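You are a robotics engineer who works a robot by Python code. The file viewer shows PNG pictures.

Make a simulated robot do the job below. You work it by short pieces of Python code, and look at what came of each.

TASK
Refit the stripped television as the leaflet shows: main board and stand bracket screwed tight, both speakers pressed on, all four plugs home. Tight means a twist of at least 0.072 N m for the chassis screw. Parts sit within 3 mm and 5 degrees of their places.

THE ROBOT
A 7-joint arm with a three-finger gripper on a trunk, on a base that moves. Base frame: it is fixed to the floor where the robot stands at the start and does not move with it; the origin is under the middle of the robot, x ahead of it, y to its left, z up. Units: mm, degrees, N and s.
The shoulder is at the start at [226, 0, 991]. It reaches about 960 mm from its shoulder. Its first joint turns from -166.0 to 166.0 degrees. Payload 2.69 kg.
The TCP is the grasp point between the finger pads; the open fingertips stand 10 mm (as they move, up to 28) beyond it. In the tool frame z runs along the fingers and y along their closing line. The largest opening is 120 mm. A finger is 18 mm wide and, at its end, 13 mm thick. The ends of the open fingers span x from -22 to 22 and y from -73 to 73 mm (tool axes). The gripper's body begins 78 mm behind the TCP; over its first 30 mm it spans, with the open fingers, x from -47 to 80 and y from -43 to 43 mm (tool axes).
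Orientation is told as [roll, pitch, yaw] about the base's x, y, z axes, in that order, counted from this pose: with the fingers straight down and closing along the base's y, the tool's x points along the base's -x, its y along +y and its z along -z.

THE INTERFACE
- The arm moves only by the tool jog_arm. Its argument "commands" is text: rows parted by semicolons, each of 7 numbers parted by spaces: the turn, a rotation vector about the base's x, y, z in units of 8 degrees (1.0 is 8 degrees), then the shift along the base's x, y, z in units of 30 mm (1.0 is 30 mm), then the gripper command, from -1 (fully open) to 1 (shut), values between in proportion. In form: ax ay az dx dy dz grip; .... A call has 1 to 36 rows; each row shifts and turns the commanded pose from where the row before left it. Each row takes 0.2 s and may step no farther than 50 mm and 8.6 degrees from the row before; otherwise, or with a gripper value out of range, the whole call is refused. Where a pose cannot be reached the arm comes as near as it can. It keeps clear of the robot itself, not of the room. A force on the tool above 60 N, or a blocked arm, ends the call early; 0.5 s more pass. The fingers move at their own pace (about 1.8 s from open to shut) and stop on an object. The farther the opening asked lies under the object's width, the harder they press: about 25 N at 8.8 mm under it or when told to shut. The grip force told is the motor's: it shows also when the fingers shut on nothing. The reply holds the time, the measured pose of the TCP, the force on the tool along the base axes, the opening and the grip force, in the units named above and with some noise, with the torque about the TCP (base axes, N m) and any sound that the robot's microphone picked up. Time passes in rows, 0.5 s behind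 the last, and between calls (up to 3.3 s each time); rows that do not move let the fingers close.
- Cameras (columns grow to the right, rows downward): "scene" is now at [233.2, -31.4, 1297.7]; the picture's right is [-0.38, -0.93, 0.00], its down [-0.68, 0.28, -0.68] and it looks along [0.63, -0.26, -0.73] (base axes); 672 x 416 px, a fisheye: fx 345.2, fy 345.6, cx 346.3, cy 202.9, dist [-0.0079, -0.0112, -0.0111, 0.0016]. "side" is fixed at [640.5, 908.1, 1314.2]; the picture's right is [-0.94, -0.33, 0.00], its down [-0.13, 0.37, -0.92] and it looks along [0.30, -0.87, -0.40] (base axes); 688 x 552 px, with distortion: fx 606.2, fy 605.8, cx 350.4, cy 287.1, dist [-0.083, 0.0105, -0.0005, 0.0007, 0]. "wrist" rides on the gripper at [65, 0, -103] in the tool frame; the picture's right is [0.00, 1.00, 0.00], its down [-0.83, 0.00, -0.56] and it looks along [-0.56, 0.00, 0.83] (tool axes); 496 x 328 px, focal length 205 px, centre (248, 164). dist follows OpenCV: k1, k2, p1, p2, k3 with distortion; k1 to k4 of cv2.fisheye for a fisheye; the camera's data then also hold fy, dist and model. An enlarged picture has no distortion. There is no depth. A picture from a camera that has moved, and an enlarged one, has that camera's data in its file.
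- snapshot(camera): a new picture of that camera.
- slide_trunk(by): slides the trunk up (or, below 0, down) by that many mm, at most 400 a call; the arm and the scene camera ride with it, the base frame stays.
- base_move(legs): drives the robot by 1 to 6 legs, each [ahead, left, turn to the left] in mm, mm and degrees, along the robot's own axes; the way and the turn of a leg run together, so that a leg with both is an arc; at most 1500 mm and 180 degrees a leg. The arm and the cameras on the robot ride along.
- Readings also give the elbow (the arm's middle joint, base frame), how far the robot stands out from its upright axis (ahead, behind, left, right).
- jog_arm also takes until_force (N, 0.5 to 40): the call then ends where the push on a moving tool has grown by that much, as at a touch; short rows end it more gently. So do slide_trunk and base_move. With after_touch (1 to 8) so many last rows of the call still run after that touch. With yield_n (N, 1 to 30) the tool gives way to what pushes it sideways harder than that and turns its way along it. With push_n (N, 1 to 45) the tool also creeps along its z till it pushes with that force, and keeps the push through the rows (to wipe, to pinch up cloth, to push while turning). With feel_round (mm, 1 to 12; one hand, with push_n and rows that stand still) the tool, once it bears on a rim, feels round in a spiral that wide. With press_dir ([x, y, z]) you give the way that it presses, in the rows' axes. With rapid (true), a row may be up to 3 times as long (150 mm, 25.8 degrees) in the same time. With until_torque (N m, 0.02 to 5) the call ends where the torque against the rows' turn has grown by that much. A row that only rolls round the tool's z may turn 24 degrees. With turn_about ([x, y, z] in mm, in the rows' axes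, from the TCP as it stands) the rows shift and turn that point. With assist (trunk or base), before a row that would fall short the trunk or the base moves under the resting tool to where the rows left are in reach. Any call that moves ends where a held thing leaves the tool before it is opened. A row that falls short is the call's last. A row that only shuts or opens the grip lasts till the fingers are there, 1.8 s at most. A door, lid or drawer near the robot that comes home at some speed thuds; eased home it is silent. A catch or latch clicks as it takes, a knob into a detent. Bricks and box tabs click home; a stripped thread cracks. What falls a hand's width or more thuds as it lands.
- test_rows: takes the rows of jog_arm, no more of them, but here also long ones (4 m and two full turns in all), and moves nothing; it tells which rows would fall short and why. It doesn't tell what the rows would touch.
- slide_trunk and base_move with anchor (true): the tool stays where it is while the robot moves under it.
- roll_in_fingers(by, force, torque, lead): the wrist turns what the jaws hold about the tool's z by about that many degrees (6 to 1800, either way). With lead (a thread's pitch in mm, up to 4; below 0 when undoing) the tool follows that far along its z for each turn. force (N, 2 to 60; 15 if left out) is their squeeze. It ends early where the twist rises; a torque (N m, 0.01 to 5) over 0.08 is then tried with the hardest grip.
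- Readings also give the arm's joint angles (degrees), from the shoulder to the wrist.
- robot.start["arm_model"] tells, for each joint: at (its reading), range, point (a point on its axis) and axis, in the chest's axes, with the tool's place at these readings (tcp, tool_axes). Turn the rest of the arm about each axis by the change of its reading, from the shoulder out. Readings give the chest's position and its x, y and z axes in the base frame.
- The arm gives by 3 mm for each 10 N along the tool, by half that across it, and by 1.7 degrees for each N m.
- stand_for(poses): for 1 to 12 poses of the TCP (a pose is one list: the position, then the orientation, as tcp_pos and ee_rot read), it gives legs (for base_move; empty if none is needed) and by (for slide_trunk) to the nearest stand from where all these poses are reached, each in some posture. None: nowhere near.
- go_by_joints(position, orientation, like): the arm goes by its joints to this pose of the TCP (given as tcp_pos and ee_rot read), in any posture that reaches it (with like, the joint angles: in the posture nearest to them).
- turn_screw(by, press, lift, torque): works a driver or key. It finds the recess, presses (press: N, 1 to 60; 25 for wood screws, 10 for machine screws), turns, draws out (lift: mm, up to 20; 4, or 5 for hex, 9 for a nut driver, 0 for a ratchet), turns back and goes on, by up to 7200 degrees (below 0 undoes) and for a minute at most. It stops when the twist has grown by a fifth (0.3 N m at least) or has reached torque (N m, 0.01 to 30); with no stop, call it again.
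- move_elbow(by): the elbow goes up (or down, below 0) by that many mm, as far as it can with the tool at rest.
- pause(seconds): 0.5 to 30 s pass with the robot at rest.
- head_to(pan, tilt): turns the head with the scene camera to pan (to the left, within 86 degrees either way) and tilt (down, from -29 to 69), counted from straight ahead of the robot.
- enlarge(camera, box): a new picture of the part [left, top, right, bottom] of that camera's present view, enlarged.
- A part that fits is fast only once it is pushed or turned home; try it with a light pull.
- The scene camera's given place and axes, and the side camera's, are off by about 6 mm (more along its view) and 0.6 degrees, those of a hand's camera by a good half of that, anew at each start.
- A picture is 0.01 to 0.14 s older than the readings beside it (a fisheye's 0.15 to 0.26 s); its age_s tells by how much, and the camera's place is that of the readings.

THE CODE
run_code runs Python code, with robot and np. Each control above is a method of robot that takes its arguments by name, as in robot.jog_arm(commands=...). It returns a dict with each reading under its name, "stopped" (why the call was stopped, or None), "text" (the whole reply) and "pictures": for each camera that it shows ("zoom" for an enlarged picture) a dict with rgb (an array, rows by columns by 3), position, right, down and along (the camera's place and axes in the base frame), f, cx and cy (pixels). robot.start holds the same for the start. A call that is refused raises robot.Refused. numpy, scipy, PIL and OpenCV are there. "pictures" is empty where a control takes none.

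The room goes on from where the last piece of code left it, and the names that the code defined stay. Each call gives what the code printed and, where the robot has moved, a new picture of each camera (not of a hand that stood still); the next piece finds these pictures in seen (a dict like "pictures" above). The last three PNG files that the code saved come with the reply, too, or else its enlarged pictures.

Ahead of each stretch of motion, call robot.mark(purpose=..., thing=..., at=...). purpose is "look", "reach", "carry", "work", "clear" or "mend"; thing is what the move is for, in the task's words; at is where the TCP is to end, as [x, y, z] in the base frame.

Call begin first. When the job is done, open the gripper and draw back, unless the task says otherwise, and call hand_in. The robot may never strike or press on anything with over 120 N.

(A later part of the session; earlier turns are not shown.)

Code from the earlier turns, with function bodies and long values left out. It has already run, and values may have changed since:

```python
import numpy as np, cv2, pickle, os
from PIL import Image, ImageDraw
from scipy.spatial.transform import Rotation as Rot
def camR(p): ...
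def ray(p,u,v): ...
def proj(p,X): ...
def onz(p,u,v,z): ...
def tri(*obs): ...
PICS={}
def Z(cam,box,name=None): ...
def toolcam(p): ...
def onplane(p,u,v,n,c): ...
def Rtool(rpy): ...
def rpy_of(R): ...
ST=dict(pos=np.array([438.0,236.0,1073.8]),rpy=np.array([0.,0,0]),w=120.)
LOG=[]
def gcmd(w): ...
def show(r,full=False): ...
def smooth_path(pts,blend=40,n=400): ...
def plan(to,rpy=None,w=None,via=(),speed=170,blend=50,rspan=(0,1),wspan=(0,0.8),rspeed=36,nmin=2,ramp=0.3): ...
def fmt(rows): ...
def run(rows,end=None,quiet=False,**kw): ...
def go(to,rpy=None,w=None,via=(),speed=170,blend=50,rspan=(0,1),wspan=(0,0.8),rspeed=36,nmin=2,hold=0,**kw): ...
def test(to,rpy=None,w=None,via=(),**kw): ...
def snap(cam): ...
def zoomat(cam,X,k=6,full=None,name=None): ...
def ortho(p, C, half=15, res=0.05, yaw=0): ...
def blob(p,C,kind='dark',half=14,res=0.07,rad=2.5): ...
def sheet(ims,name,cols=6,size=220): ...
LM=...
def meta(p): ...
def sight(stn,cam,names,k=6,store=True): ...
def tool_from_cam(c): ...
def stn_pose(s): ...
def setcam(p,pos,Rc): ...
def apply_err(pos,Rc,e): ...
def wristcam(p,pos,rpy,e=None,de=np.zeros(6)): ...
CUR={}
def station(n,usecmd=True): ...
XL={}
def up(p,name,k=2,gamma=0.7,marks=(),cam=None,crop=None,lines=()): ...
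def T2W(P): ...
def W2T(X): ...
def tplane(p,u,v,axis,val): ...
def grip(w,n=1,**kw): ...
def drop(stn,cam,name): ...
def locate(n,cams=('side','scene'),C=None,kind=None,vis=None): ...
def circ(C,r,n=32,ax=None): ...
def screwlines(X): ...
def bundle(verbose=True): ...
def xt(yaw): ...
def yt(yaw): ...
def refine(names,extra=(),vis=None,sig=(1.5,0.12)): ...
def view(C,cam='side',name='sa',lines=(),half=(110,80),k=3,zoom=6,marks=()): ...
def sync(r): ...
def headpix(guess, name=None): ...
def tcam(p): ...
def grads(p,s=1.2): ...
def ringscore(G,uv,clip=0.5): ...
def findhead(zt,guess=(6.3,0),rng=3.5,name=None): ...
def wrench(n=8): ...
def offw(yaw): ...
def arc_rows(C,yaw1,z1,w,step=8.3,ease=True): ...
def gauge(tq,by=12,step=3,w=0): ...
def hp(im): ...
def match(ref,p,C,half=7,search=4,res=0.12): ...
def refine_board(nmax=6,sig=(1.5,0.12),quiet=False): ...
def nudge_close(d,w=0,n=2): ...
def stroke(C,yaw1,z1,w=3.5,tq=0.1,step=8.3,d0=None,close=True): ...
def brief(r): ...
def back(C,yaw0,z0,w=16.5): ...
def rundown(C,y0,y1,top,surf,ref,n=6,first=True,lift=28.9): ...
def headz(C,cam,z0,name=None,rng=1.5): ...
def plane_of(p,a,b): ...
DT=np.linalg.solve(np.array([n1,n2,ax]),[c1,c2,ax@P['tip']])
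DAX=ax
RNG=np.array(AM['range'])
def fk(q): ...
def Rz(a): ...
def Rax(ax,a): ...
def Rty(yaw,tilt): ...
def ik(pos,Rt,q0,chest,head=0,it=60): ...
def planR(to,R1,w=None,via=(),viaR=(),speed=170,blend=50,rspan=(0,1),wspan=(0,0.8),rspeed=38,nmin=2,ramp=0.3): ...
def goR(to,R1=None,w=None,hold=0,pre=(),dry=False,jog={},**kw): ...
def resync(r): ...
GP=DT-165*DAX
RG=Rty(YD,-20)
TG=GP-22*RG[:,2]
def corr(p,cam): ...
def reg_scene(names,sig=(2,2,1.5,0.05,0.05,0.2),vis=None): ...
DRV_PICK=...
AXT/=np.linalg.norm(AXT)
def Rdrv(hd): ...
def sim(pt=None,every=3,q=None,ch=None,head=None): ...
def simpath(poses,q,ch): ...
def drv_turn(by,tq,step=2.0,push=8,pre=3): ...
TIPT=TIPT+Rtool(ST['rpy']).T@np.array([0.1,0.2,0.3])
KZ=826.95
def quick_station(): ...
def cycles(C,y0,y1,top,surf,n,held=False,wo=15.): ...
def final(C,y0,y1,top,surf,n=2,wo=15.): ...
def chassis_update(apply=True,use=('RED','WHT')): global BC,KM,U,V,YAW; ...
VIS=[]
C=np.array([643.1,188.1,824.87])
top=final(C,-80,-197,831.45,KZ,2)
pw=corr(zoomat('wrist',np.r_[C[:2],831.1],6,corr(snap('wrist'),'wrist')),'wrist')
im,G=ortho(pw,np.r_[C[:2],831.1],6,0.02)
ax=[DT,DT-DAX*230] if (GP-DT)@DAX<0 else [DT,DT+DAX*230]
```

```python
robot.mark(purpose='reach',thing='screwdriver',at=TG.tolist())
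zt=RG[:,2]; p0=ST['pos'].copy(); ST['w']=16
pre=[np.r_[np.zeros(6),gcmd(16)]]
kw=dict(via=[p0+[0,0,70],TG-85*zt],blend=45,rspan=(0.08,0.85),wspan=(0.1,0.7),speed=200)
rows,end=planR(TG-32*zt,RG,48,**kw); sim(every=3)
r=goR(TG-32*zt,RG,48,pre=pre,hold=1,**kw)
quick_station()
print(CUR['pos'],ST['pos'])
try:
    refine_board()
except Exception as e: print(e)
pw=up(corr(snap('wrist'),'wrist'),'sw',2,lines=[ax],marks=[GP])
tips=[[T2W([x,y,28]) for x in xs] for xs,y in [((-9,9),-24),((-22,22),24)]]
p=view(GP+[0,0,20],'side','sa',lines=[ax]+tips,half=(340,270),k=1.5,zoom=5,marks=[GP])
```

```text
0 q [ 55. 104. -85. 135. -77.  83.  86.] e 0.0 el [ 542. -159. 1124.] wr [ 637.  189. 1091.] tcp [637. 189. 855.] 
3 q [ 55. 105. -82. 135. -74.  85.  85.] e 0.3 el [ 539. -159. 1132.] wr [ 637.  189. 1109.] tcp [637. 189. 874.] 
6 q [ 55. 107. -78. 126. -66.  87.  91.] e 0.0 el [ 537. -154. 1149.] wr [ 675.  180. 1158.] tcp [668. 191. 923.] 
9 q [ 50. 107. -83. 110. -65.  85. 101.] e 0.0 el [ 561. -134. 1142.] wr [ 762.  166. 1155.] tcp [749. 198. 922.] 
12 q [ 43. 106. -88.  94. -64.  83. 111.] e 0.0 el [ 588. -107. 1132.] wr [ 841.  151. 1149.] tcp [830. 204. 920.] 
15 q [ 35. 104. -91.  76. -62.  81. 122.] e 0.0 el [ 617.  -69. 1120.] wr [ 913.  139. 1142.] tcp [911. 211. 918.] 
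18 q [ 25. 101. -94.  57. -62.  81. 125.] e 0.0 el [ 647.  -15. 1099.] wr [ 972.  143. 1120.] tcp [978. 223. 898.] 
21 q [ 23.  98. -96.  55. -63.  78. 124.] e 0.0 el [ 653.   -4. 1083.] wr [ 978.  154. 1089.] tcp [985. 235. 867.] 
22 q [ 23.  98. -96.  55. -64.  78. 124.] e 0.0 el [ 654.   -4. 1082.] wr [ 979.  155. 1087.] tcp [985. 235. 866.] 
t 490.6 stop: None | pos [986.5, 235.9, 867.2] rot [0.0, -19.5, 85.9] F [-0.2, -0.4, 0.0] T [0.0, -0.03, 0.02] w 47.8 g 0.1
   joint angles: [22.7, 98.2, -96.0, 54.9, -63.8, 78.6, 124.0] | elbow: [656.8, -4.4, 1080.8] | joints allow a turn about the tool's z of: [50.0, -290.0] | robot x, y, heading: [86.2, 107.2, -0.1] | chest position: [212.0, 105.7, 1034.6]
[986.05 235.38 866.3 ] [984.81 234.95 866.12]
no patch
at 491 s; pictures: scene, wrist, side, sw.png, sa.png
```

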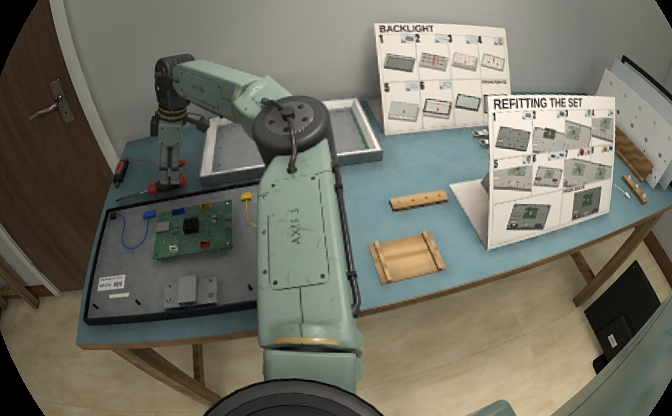

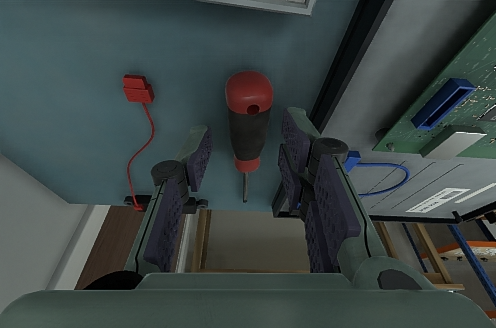

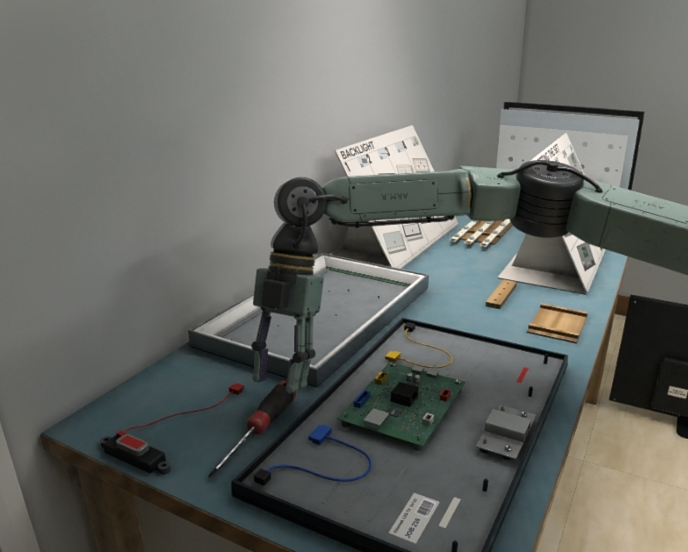

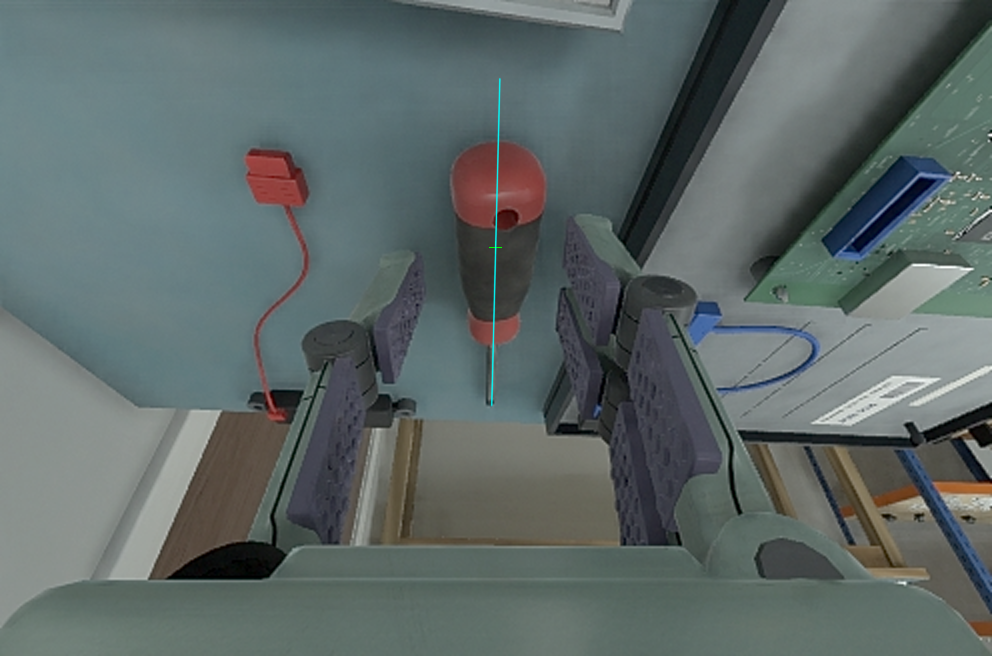

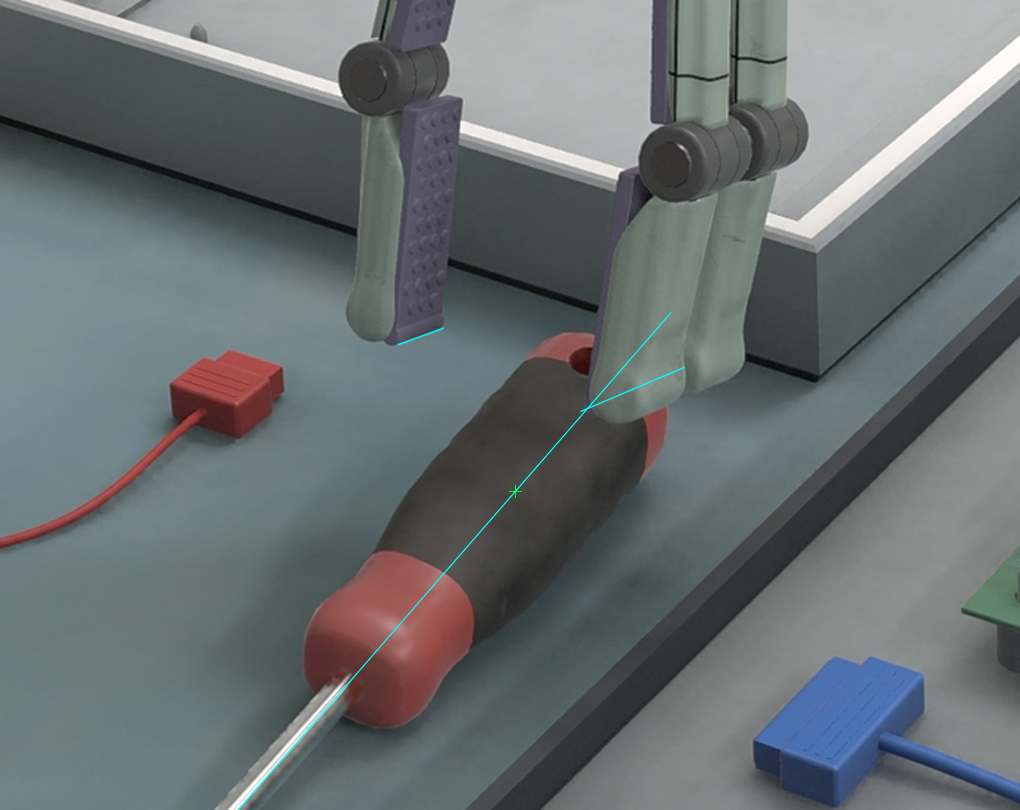

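```python
PICS['rplug_w']=corr(Z('wrist',[98,62,181,117]),'wrist')
PICS['bsock_w']=corr(Z('wrist',[395,72,494,138]),'wrist')
PICS['rspk_w']=corr(Z('wrist',[110,170,220,243]),'wrist')
print(headz(C,'side',831.1),headz(XL['K2'],'side',831.1))
r=goR(TG,RG,44,speed=80)
r=grip(0,3)
quick_station(); print(CUR['pos'],CUR['rpy'])
DRV_PICK=dict(pos=ST['pos'].copy(),rpy=ST['rpy'].copy(),read=np.array(r['tcp_pos']))
p=view(DT,'side','sa',lines=[ax],half=(80,60),k=5,zoom=6)
q=view(DT,'scene','sb',lines=[ax],half=(80,60),k=5,zoom=6)
w=view(DT,'wrist','sw',lines=[ax],half=(80,60),k=5,zoom=6)
```

```text
(np.float64(831.3), np.float64(-0.45), np.float64(0.71)) (np.float64(831.0), np.float64(0.15), np.float64(0.69))
t 491.7 stop: None | pos [984.3, 246.8, 835.7] rot [0.0, -19.2, 86.0] F [0.0, -0.2, 0.3] T [-0.01, -0.04, 0.01] w 44.6 g 0.1
   joint angles: [21.8, 96.1, -97.3, 55.4, -64.9, 76.1, 124.6] | elbow: [658.0, 0.4, 1071.5] | joints allow a turn about the tool's z of: [50.0, -300.0] | robot x, y, heading: [86.2, 107.2, -0.1] | chest position: [212.0, 105.7, 1034.6]
t 492.8 stop: None | pos [984.3, 246.7, 835.8] rot [0.0, -19.5, 85.9] F [-0.2, 0.8, 0.2] T [0.01, -0.03, -0.01] w 33.8 g 24.4
   mean force: [0.12, -0.11, -0.06] | joint angles: [21.8, 96.1, -97.3, 55.4, -64.9, 76.1, 124.6] | elbow: [658.0, 0.4, 1071.5] | joints allow a turn about the tool's z of: [50.0, -300.0] | robot x, y, heading: [86.2, 107.2, -0.1] | chest position: [212.0, 105.7, 1034.6]
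[984.97 246.27 835.78] [ -0.11 -19.43  86.11]
at 493 s; pictures: scene, wrist, side, sa.png, sb.png, sw.png
```

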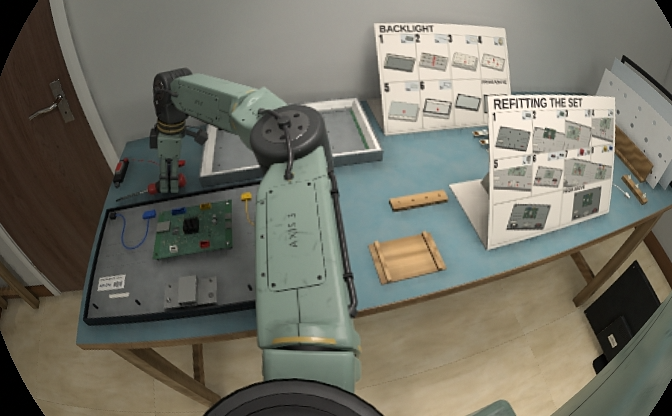

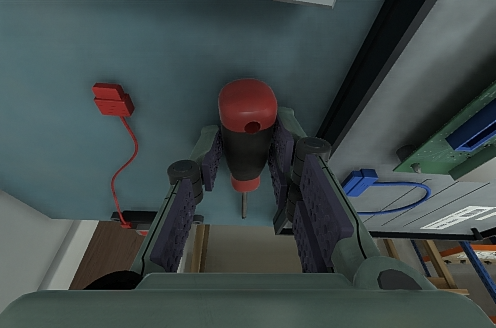

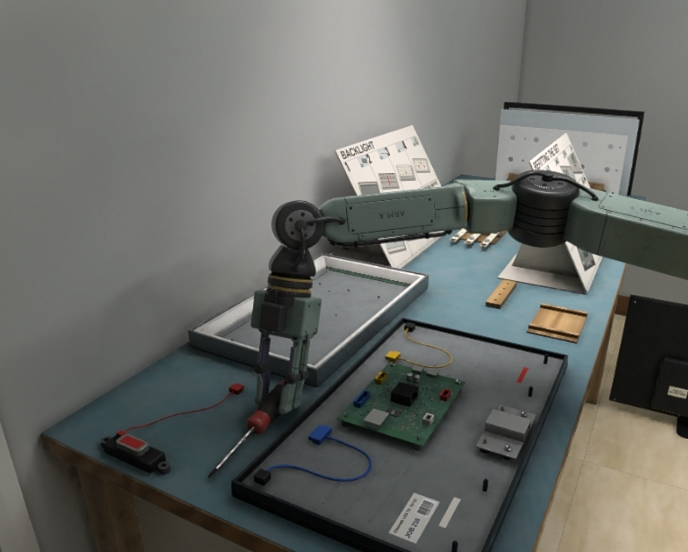

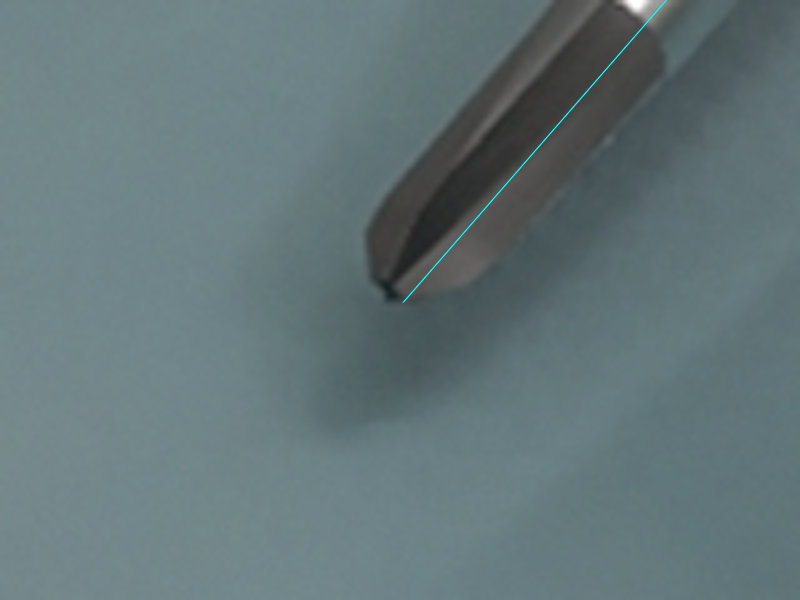

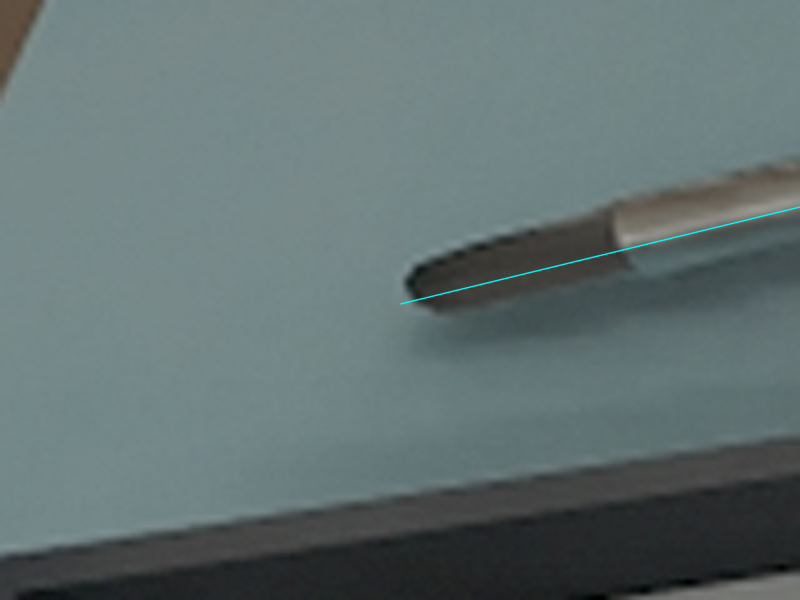

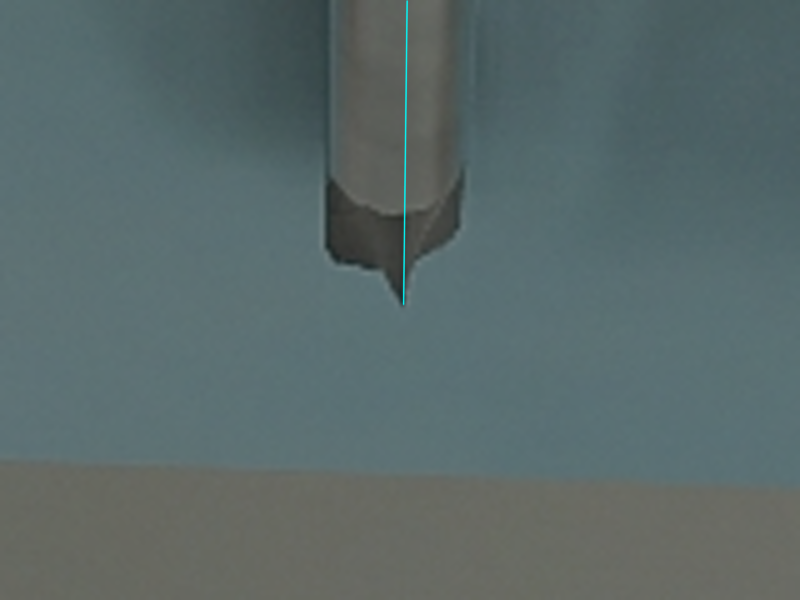

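```python
X,res=tri((p,390,292),(q,406,286)); print(X,res)
DT2=X; TIPT=W2T(DT2); print(TIPT,AXT,RNG)
H1=np.array([642.9,188.15,831.1]); H2=np.r_[XL['K2'][:2],831.1]
q0=np.array(LOG[-1]['joint angles']); ch0=np.array(LOG[-1]['chest position'])
print(LOG[-1]['text'])
for dx,dy in [(0,0),(-80,0),(-120,0),(0,120),(0,200),(-40,150)]:
    print('base',dx,dy); ch=ch0+[dx,dy,0]
    qq=q0.copy()
    from scipy.spatial.transform import Slerp
    R1=Rdrv(85); P1=H1-R1@TIPT; sl=Slerp([0,1],Rot.from_matrix([RG,R1]))
    for k in np.linspace(0,1,12): qq,e,el,wr=ik(TG+(P1-TG)*k,sl(k).as_matrix(),qq,ch0+k*(ch-ch0))
    for H,hd in [(H1,85),(H1,65),(H2,54),(H2,44),(H2,34)]:
        R=Rdrv(hd); qq,e,el,wr=ik(H-R@TIPT,R,qq,ch); print('  ',hd,qq.round(0),round(e,1),el.round(0),wr.round(0))
```

```text
[1000.29  417.11  805.16] [0.33, 0.33]
[-151.53   -3.53   85.93] [-0.91 -0.    0.4 ] [[-164.  164.]
 [ -66.  124.]
 [-147.  147.]
 [   2.  147.]
 [-164.  164.]
 [-115.  115.]
 [-172.  172.]]
time: 492.8
tcp_pos: [984.3, 246.7, 835.8]
ee_rot: [0.0, -19.5, 85.9]
wrist_force: [-0.2, 0.8, 0.2]
mean force: [0.12, -0.11, -0.06]
ft_torque: [0.01, -0.03, -0.01]
gripper_width: 33.8
grasp_force: 24.4
joint angles: [21.8, 96.1, -97.3, 55.4, -64.9, 76.1, 124.6]
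elbow: [658.0, 0.4, 1071.5]
joints allow a turn about the tool's z of: [50.0, -300.0]
trunk travel left (down, up): [-611.0, 2.0]
robot x, y, heading: [86.2, 107.2, -0.1]
stands out: [944.0, 306.0, 306.0, 306.0]
chest position: [212.0, 105.7, 1034.6]
chest axes: [[1.0, -0.0028, 0.0], [0.0028, 1.0, 0.0], [0.0, 0.0, 1.0]]
head pan, tilt: [-22.1, 47.3]
base 0 0
   85 [ 83.  66. -65. 133. -53.  70. -36.] 0.0 [ 383. -222.  899.] [ 626.  -44. 1099.]
   65 [ 94.  68. -67. 146. -67.  56. -16.] 0.0 [ 320. -235.  914.] [ 548.  -24. 1099.]
   54 [  83.   82.  -71.  147. -100.   43.   26.] 86.3 [ 388. -246.  994.] [ 567.   47. 1109.]
   44 [  82.   82.  -69.  147. -115.   51.   46.] 143.2 [ 395. -245.  999.] [ 565.   52. 1118.]
   34 [  77.   84.  -67.  147. -125.   65.   64.] 182.2 [ 426. -237. 1014.] [ 565.   76. 1130.]
base -80 0
   85 [ 73.  68. -64. 119. -55.  72. -40.] 0.0 [ 364. -208.  912.] [ 626.  -44. 1099.]
   65 [ 83.  70. -68. 134. -70.  56. -19.] 0.0 [ 308. -230.  923.] [ 548.  -24. 1099.]
   54 [  73.   80.  -73.  142. -102.   44.   20.] 0.0 [ 366. -227.  985.] [ 522.   79. 1099.]
   44 [  71.   81.  -72.  147. -119.   52.   41.] 7.9 [ 381. -221.  988.] [ 496.  103. 1100.]
   34 [  66.   81.  -72.  147. -131.   65.   57.] 45.3 [ 410. -206.  992.] [ 494.  127. 1105.]
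base -120 0
   85 [ 67.  69. -64. 111. -56.  73. -43.] 0.0 [ 352. -197.  919.] [ 626.  -44. 1099.]
   65 [ 77.  71. -68. 127. -71.  56. -21.] 0.0 [ 299. -223.  927.] [ 548.  -24. 1099.]
   54 [  69.   80.  -74.  136. -100.   44.   16.] 0.0 [ 349. -216.  982.] [ 522.   79. 1099.]
   44 [  68.   81.  -73.  141. -118.   50.   37.] 0.0 [ 358. -212.  986.] [ 491.  105. 1099.]
   34 [  63.   81.  -73.  145. -131.   62.   53.] 0.1 [ 383. -198.  987.] [ 465.  136. 1099.]
base 0 120
   85 [ 91.  63. -61. 120. -45.  88. -47.] 0.0 [ 340. -103.  887.] [ 626.  -44. 1099.]
   65 [102.  60. -61. 133. -55.  75. -33.] 0.0 [276. -95. 871.] [ 548.  -24. 1099.]
   54 [100.  66. -66. 147. -74.  58.  -9.] 11.4 [ 287. -109.  899.] [ 527.   72. 1100.]
   44 [104.  69. -67. 147. -84.  53.   5.] 74.1 [ 262. -112.  916.] [ 519.   62. 1103.]
   34 [107.  71. -67. 147. -96.  53.  22.] 139.1 [ 241. -113.  931.] [ 509.   53. 1108.]
base 0 200
   85 [ 93.  64. -58. 109. -42.  98. -54.] 0.0 [327. -28. 896.] [ 626.  -44. 1099.]
   65 [103.  60. -58. 122. -51.  85. -41.] 0.0 [268. -13. 870.] [ 548.  -24. 1099.]
   54 [105.  59. -62. 139. -65.  69. -22.] 0.0 [261. -10. 866.] [ 522.   79. 1099.]
   44 [109.  60. -63. 146. -73.  64. -11.] 0.0 [235.  -7. 870.] [ 491.  105. 1099.]
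   34 [113.  62. -64. 147. -82.  60.   2.] 52.5 [213.  -6. 880.] [ 479.  101. 1100.]
base -40 150
   85 [ 86.  65. -59. 110. -46.  91. -51.] 0.0 [327. -75. 899.] [ 626.  -44. 1099.]
   65 [ 97.  62. -60. 124. -56.  78. -37.] 0.0 [265. -71. 878.] [ 548.  -24. 1099.]
   54 [ 96.  64. -65. 140. -73.  61. -15.] 0.0 [270. -77. 893.] [ 522.   79. 1099.]
   44 [ 99.  67. -67. 147. -84.  56.   0.] 0.0 [249. -82. 907.] [ 491.  105. 1099.]
   34 [101.  70. -67. 147. -97.  54.  18.] 57.2 [239. -87. 923.] [ 488.  104. 1102.]
at 493 s; pictures: none, as the robot has not moved
```

```python
ST['rpy']=np.array([0,-19.4,86.0-360]); ST['pos']=np.array([984.9,246.4,835.8]); DRV_PICK=dict(pos=ST['pos'].copy(),rpy=ST['rpy'].copy())
Rn=Rtool(ST['rpy']); TIPT=Rn.T@(DT2-ST['pos']); a=DT2-GP; AXT=Rn.T@(a/np.linalg.norm(a)); print(TIPT,AXT)
R1=Rdrv(85); P1=H1+[0,0,9]-R1@TIPT
robot.mark(purpose='carry',thing='screwdriver',at=P1.tolist())
r=goR(ST['pos']+[-15,-10,115],None,via=[ST['pos']+[0,0,50]],speed=170)
r=robot.base_move(legs=[[-80,140,0]]); show(r)
```

```text
[-151.46   -3.44   85.82] [-0.92 -0.02  0.39]
t 494.2 stop: None | pos [970.6, 233.1, 952.4] rot [0.0, -19.4, 85.9] F [0.4, -0.3, -0.4] T [-0.01, 0.03, 0.0] w 33.8 g 24.4
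   joint angles: [23.9, 105.1, -92.7, 56.0, -60.3, 84.7, 126.5] | elbow: [645.3, -4.1, 1128.6] | joints allow a turn about the tool's z of: [50.0, -300.0] | robot x, y, heading: [86.2, 107.2, -0.1] | chest position: [212.1, 105.7, 1034.6]
t 496.1 stop: None | pos [888.7, 377.5, 951.2] rot [0.0, -19.5, 86.1] F [0.5, -0.4, -1.2] T [-0.02, 0.0, 0.03] w 33.8 g 24.9
   joint angles: [24.1, 105.1, -92.7, 56.3, -60.4, 84.5, 126.6] | elbow: [564.3, 133.7, 1124.1] | robot x, y, heading: [7.4, 249.1, -0.3] | chest position: [132.8, 245.2, 1035.2]
at 496 s; pictures: scene, wrist, side
```

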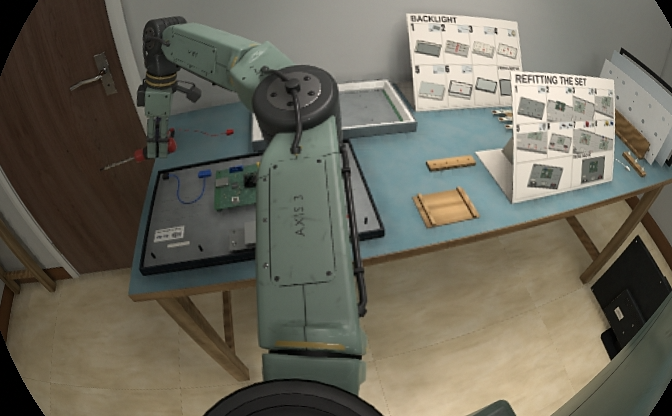

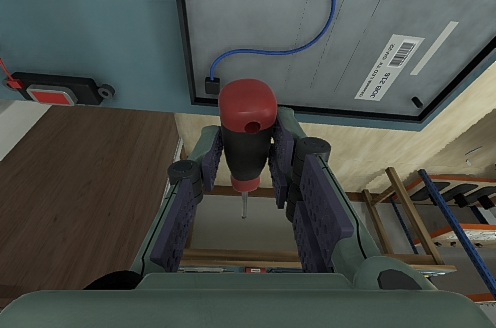

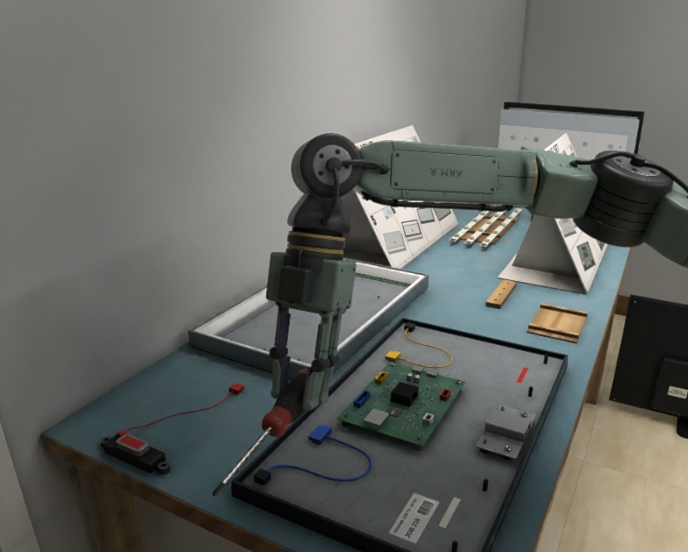

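```python
resync(r); station('drvlift',False); refine(['WHT'])
PICS['rspk_w2']=corr(Z('wrist',[0,50,124,132]),'wrist'); Image.fromarray(PICS['rspk_w2']['rgb']).save('a.png')
PICS['postD_w']=corr(Z('wrist',[376,75,459,130]),'wrist')
ST['pos']=T2W([0,0,0]); print(ST)
kw=dict(via=[P1+[15,15,45]],blend=40,rspan=(0.05,0.9),speed=180)
rows,end=planR(P1,R1,0,**kw); sim(TIPT,2); goR(P1,R1,0,dry=True,**kw)
```

```text
drvlift cmd [888.7 377.5 951.2] [  0.  -19.5  86.1] read [888.7, 377.5, 951.2] [0.0, -19.5, 86.1] cam [888.86 378.44 951.17] [ -0.09 -19.42  86.35]
refined pos [888.72 377.25 950.88] de [-0.06 -0.72 -0.31 -0.01 -0.01  0.01] res mm [ 0. -0.]
{'pos': array([888.72, 377.25, 950.88]), 'rpy': array([  0. , -19.5,  86.1]), 'w': 0}
0 q [ 24. 105. -93.  57. -60.  84. 127.] e 0.0 el [ 565.  134. 1127.] wr [ 883.  299. 1173.] tcp [889. 377. 951.] [904. 548. 921.]
2 q [ 24. 105. -93.  57. -60.  84. 127.] e 0.0 el [ 564.  132. 1127.] wr [ 882.  298. 1173.] tcp [888. 376. 951.] [903. 547. 921.]
4 q [ 26. 105. -92.  59. -60.  84. 127.] e 0.0 el [ 561.  125. 1129.] wr [ 878.  294. 1175.] tcp [883. 372. 954.] [898. 543. 923.]
6 q [ 27. 106. -92.  61. -59.  85. 129.] e 0.1 el [ 556.  115. 1133.] wr [ 871.  286. 1180.] tcp [874. 365. 958.] [892. 535. 928.]
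8 q [ 28. 107. -93.  59. -55.  89. 137.] e 0.0 el [ 554.  113. 1136.] wr [ 876.  271. 1184.] tcp [860. 353. 964.] [898. 520. 932.]
10 q [ 29. 107. -94.  58. -49.  93. 148.] e 0.0 el [ 551.  107. 1139.] wr [ 880.  249. 1187.] tcp [843. 339. 972.] [904. 497. 934.]
12 q [ 31. 108. -96.  57. -42.  96. 159.] e 0.0 el [ 544.   96. 1143.] wr [ 881.  221. 1185.] tcp [824. 323. 981.] [907. 469. 931.]
14 q [  34.  110. -100.   59.  -32.   97.  169.] e 0.0 el [ 533.   81. 1153.] wr [ 877.  191. 1180.] tcp [806. 308. 989.] [905. 436. 925.]
16 q [  35.  120. -119.   61.  -10.   94.  172.] e 0.1 el [ 514.   86. 1199.] wr [ 868.  158. 1173.] tcp [787. 292. 998.] [896. 402. 917.]
18 q [  33.  124. -137.   66.    9.   94.  172.] e 31.3 el [ 507.   93. 1215.] wr [ 857.  120. 1128.] tcp [ 769.  277. 1006.] [881. 366. 907.]
20 q [  33.  124. -147.   72.   23.   95.  172.] e 79.8 el [ 507.   88. 1212.] wr [ 835.   88. 1061.] tcp [ 751.  261. 1015.] [858. 331. 897.]
22 q [  38.  124. -147.   81.   31.   93.  172.] e 115.6 el [ 493.   66. 1212.] wr [ 801.   68. 1021.] tcp [ 732.  246. 1023.] [828. 298. 888.]
24 q [  43.  124. -147.   90.   38.   90.  172.] e 152.1 el [ 476.   43. 1212.] wr [754.  51. 981.] tcp [ 714.  231. 1032.] [792. 268. 881.]
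26 q [  49.  124. -147.  100.   46.   87.  172.] e 184.2 el [ 453.   19. 1212.] wr [696.  38. 944.] tcp [ 695.  215. 1040.] [751. 241. 878.]
28 q [  56.  124. -147.  111.   54.   82.  172.] e 209.8 el [ 425.   -5. 1212.] wr [629.  33. 915.] tcp [ 676.  199. 1048.] [707. 220. 878.]
30 q [  62.  124. -147.  121.   59.   78.  172.] e 224.1 el [ 397.  -25. 1212.] wr [567.  35. 899.] tcp [ 659.  184. 1044.] [665. 204. 871.]
32 q [  64.  124. -147.  122.   59.   78.  172.] e 221.7 el [ 389.  -30. 1212.] wr [557.  30. 897.] tcp [ 649.  175. 1032.] [650. 195. 859.]
34 q [  64.  124. -147.  121.   58.   78.  172.] e 217.7 el [ 388.  -30. 1212.] wr [559.  26. 898.] tcp [ 644.  171. 1020.] [645. 191. 847.]
36 q [  64.  124. -147.  121.   57.   78.  172.] e 215.8 el [ 388.  -30. 1212.] wr [561.  24. 899.] tcp [ 642.  169. 1014.] [643. 189. 841.]
38 q [  64.  124. -147.  120.   57.   78.  172.] e 215.4 el [ 388.  -30. 1212.] wr [561.  24. 899.] tcp [ 642.  168. 1013.] [643. 188. 840.]
38 would fall short: row 18, 19, 20, 21, 22, 23, 24, 25, 26, 27, 28, 29, 30, 31 (row 18: joint 2, 7 at its end (1 is at the shoulder); short by 13.0 mm and 7.0 degrees; another posture of the arm reaches the last pose; with assist the robot looks for a place from which the rows are in reach)
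at 496 s; pictures: scene, wrist, side, a.png
```

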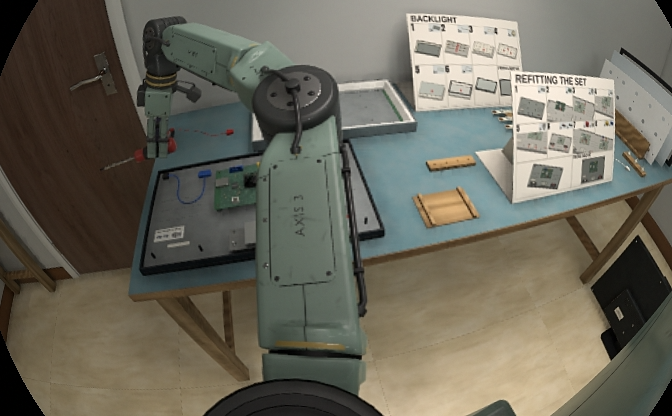

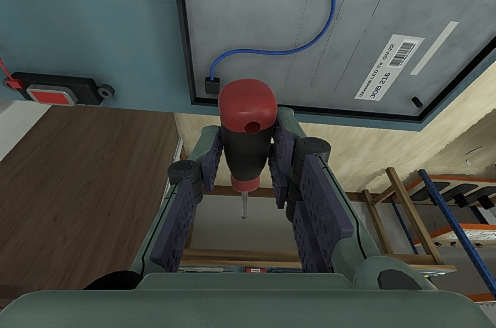

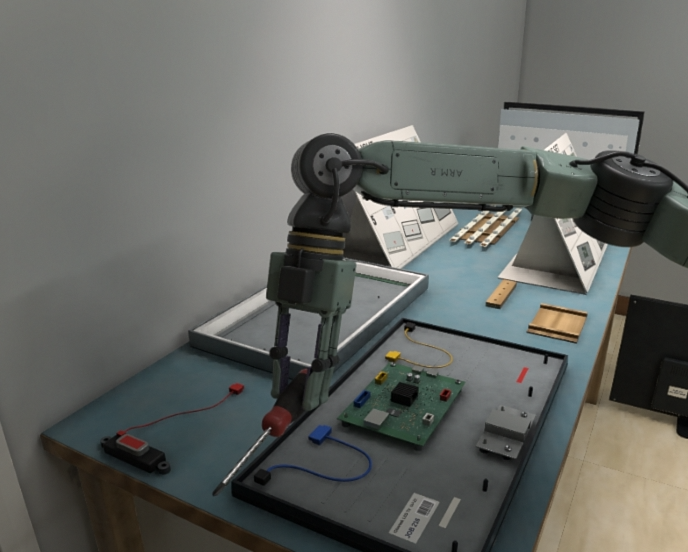

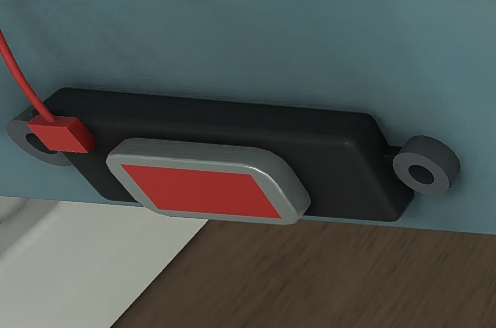

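```python
Rn=Rtool(ST['rpy'])
def half(Ra,Rb,k=0.5): return Slerp([0,1],Rot.from_matrix([Ra,Rb]))(k).as_matrix()
RV=half(Rn,Rdrv(70))
kw=dict(via=[P1+[15,15,45]],viaR=[RV],blend=40,rspan=(0.0,0.92),speed=180,rspeed=42,ramp=0.2)
rows,end=planR(P1,R1,0,**kw); sim(TIPT,2); goR(P1,R1,0,dry=True,**kw)
```

```text
0 q [ 24. 105. -93.  57. -60.  84. 127.] e 0.0 el [ 565.  134. 1127.] wr [ 883.  299. 1173.] tcp [889. 377. 951.] [904. 548. 921.]
2 q [ 25. 105. -92.  59. -61.  83. 126.] e 0.1 el [ 561.  125. 1129.] wr [ 876.  297. 1175.] tcp [885. 374. 952.] [896. 545. 921.]
4 q [ 31. 107. -90.  70. -64.  79. 121.] e 0.0 el [ 545.   94. 1138.] wr [ 846.  290. 1181.] tcp [872. 363. 959.] [865. 534. 923.]
6 q [ 40. 108. -87.  83. -69.  73. 113.] e 0.0 el [ 517.   51. 1145.] wr [ 800.  273. 1186.] tcp [852. 346. 968.] [818. 511. 922.]
8 q [ 48. 107. -84.  94. -73.  67. 104.] e 0.0 el [ 485.   10. 1146.] wr [ 752.  251. 1186.] tcp [830. 328. 978.] [774. 481. 917.]
10 q [ 57. 105. -80. 104. -78.  62.  92.] e 0.0 el [ 450.  -26. 1137.] wr [ 709.  223. 1183.] tcp [808. 310. 988.] [736. 447. 908.]
12 q [ 64. 102. -77. 112. -80.  57.  77.] e 0.0 el [ 413.  -58. 1117.] wr [ 671.  190. 1176.] tcp [787. 292. 998.] [705. 408. 898.]
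14 q [ 71.  96. -73. 116. -79.  55.  58.] e 0.1 el [ 379.  -83. 1082.] wr [ 642.  150. 1166.] tcp [ 765.  274. 1008.] [681. 369. 890.]
16 q [ 76.  88. -69. 118. -73.  56.  35.] e 0.2 el [ 352.  -97. 1034.] wr [ 625.  107. 1156.] tcp [ 744.  256. 1018.] [662. 331. 884.]
18 q [ 78.  80. -65. 117. -67.  61.  12.] e 0.2 el [337. -98. 987.] wr [ 616.   65. 1149.] tcp [ 722.  238. 1028.] [651. 293. 879.]
20 q [ 78.  74. -61. 114. -60.  69.  -9.] e 0.1 el [333. -93. 953.] wr [ 616.   27. 1144.] tcp [ 700.  219. 1038.] [647. 259. 877.]
22 q [ 77.  70. -57. 109. -53.  78. -27.] e 0.0 el [338. -86. 933.] wr [ 621.   -6. 1144.] tcp [ 679.  201. 1047.] [647. 229. 878.]
24 q [ 76.  68. -54. 105. -49.  88. -44.] e 0.0 el [344. -79. 918.] wr [ 630.  -33. 1135.] tcp [ 657.  182. 1043.] [651. 203. 870.]
26 q [ 77.  65. -54. 105. -49.  91. -50.] e 0.2 el [336. -76. 903.] wr [ 627.  -44. 1116.] tcp [ 646.  172. 1024.] [647. 192. 851.]
28 q [ 78.  64. -55. 105. -49.  92. -50.] e 0.0 el [330. -75. 896.] wr [ 623.  -47. 1106.] tcp [ 642.  168. 1014.] [643. 188. 841.]
29 q [ 78.  64. -55. 105. -49.  92. -50.] e 0.0 el [330. -75. 895.] wr [ 623.  -48. 1105.] tcp [ 642.  168. 1013.] [643. 188. 840.]
29 every row is in reach
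at 496 s; pictures: scene, wrist, side
```

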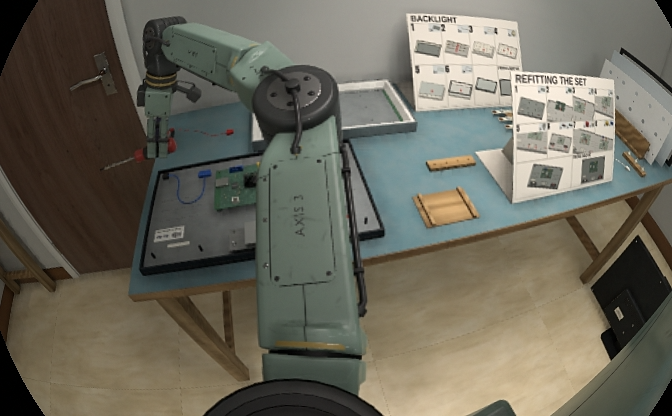

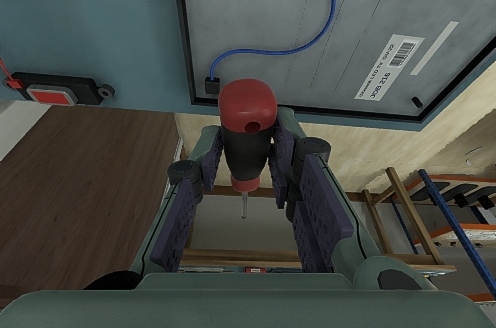

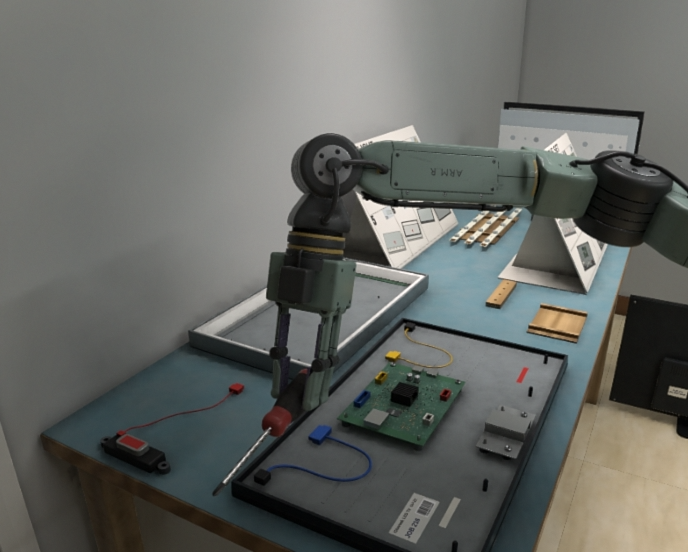

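```python
r=goR(P1,R1,0,hold=1,**kw)
reg_scene(['RED','WHT'])
def drvviews(H,k=5):
    M=H+[0,0,6]
    p=view(M,'side','sa',lines=[circ(H,3.62)],half=(80,60),k=k,zoom=6)
    q=view(M,'scene','sb',lines=[circ(H,3.62)],half=(80,60),k=k,zoom=6)
    return p,q
p,q=drvviews(H1)
view(H1+[0,0,90],'side','sc',lines=[[H1,H1+[0,0,220]]],half=(200,270),k=1.5,zoom=3);
```

```text
t 502.5 stop: None | pos [641.8, 168.3, 1013.1] rot [2.8, 67.1, -92.2] F [0.5, 0.2, -0.8] T [0.0, 0.03, -0.02] w 33.8 g 24.9
   joint angles: [77.1, 62.9, -53.6, 105.0, -50.3, 92.8, -49.6] | elbow: [334.5, -69.0, 887.4] | joints allow a turn about the tool's z of: [220.0, -130.0] | robot x, y, heading: [7.1, 249.6, -0.3] | chest position: [130.3, 245.5, 1034.7]
scene reg [-0.26  0.09  0.    0.    0.    0.02] res [ 0. -0. -0.  0.]
at 502 s; pictures: scene, wrist, side, sa.png, sb.png, sc.png
```

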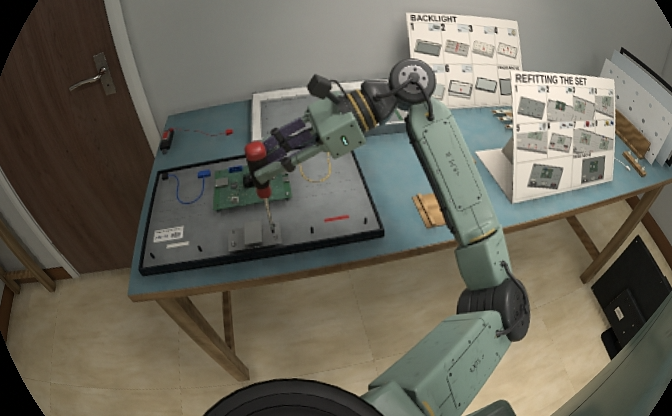

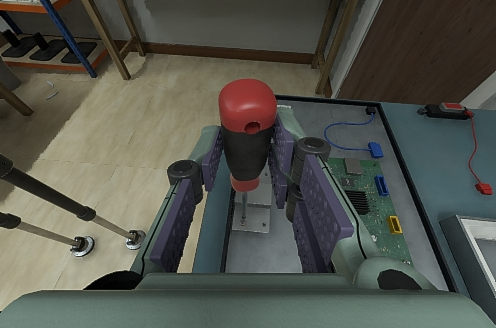

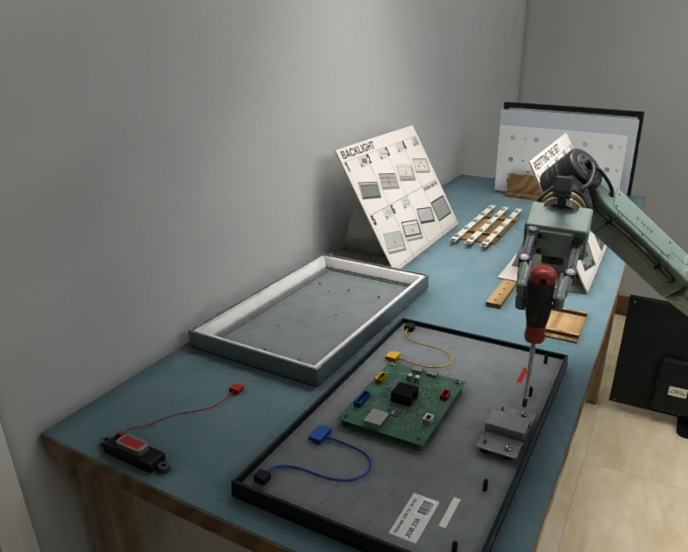

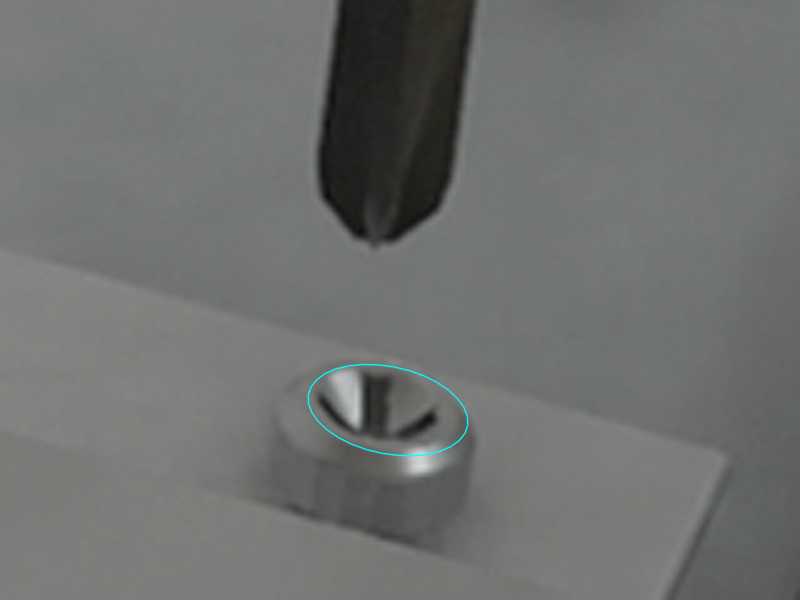

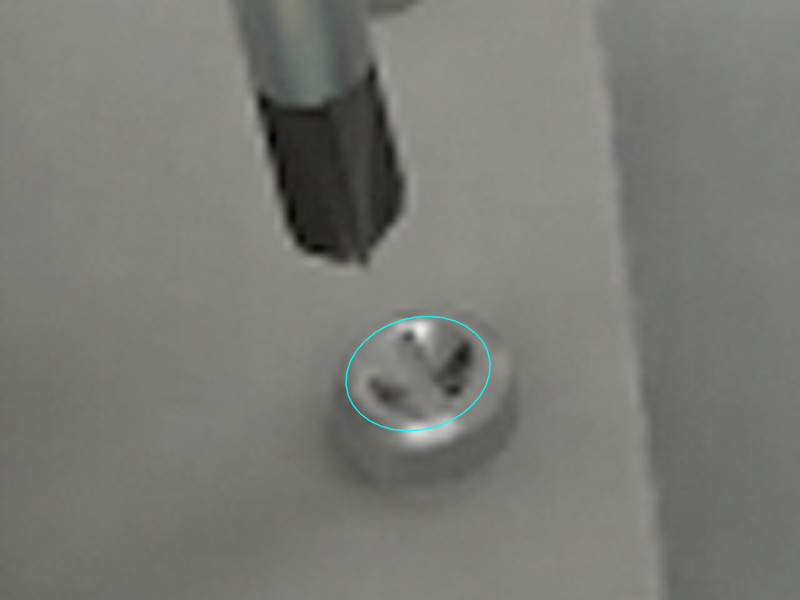

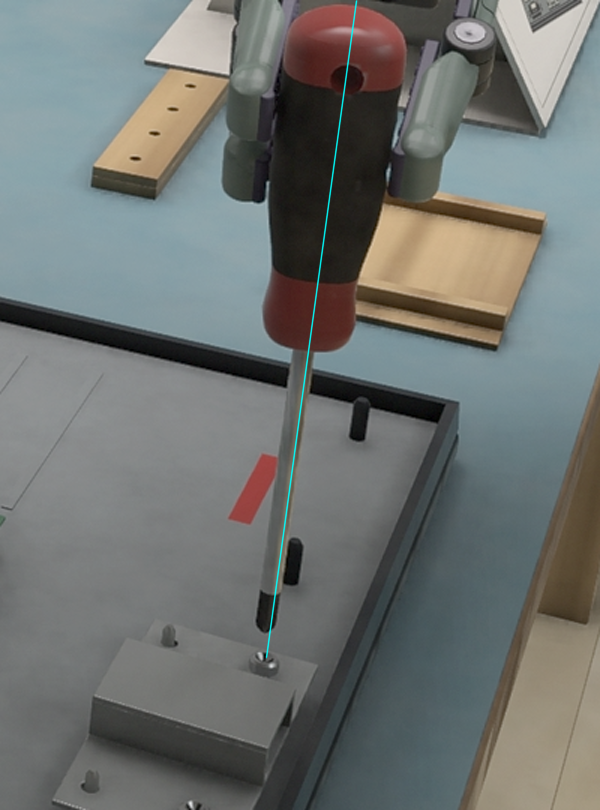

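```python
Hh,r1=tri((p,378,408),(q,418,372)); Tp,r2=tri((p,377,238),(q,354,250)); print(Hh,r1,Tp,r2); d=Hh-Tp; print(d)
H1=np.r_[Hh[:2],831.1]
robot.mark(purpose='work',thing='bracket screw',at=(ST['pos']+d+[0,0,-3.5]).tolist())
r=goR(ST['pos']+np.r_[d[:2],d[2]+1.0],None,speed=25,hold=1)
p,q=drvviews(H1)
```

```text
[643.26 188.07 830.94] [0.13, 0.13] [644.18 189.59 841.04] [0.34, 0.34]
[ -0.92  -1.52 -10.09]
t 503.2 stop: None | pos [641.1, 166.3, 1004.3] rot [2.2, 67.2, -92.7] F [-0.2, 0.6, -1.6] T [-0.02, 0.0, -0.02] w 33.8 g 24.5
   joint angles: [77.7, 61.8, -54.2, 105.3, -50.8, 93.2, -50.2] | elbow: [326.6, -66.2, 883.6] | joints allow a turn about the tool's z of: [230.0, -130.0] | robot x, y, heading: [7.1, 249.6, -0.3] | chest position: [130.3, 245.4, 1034.7]
at 503 s; pictures: scene, wrist, side, sa.png, sb.png
```

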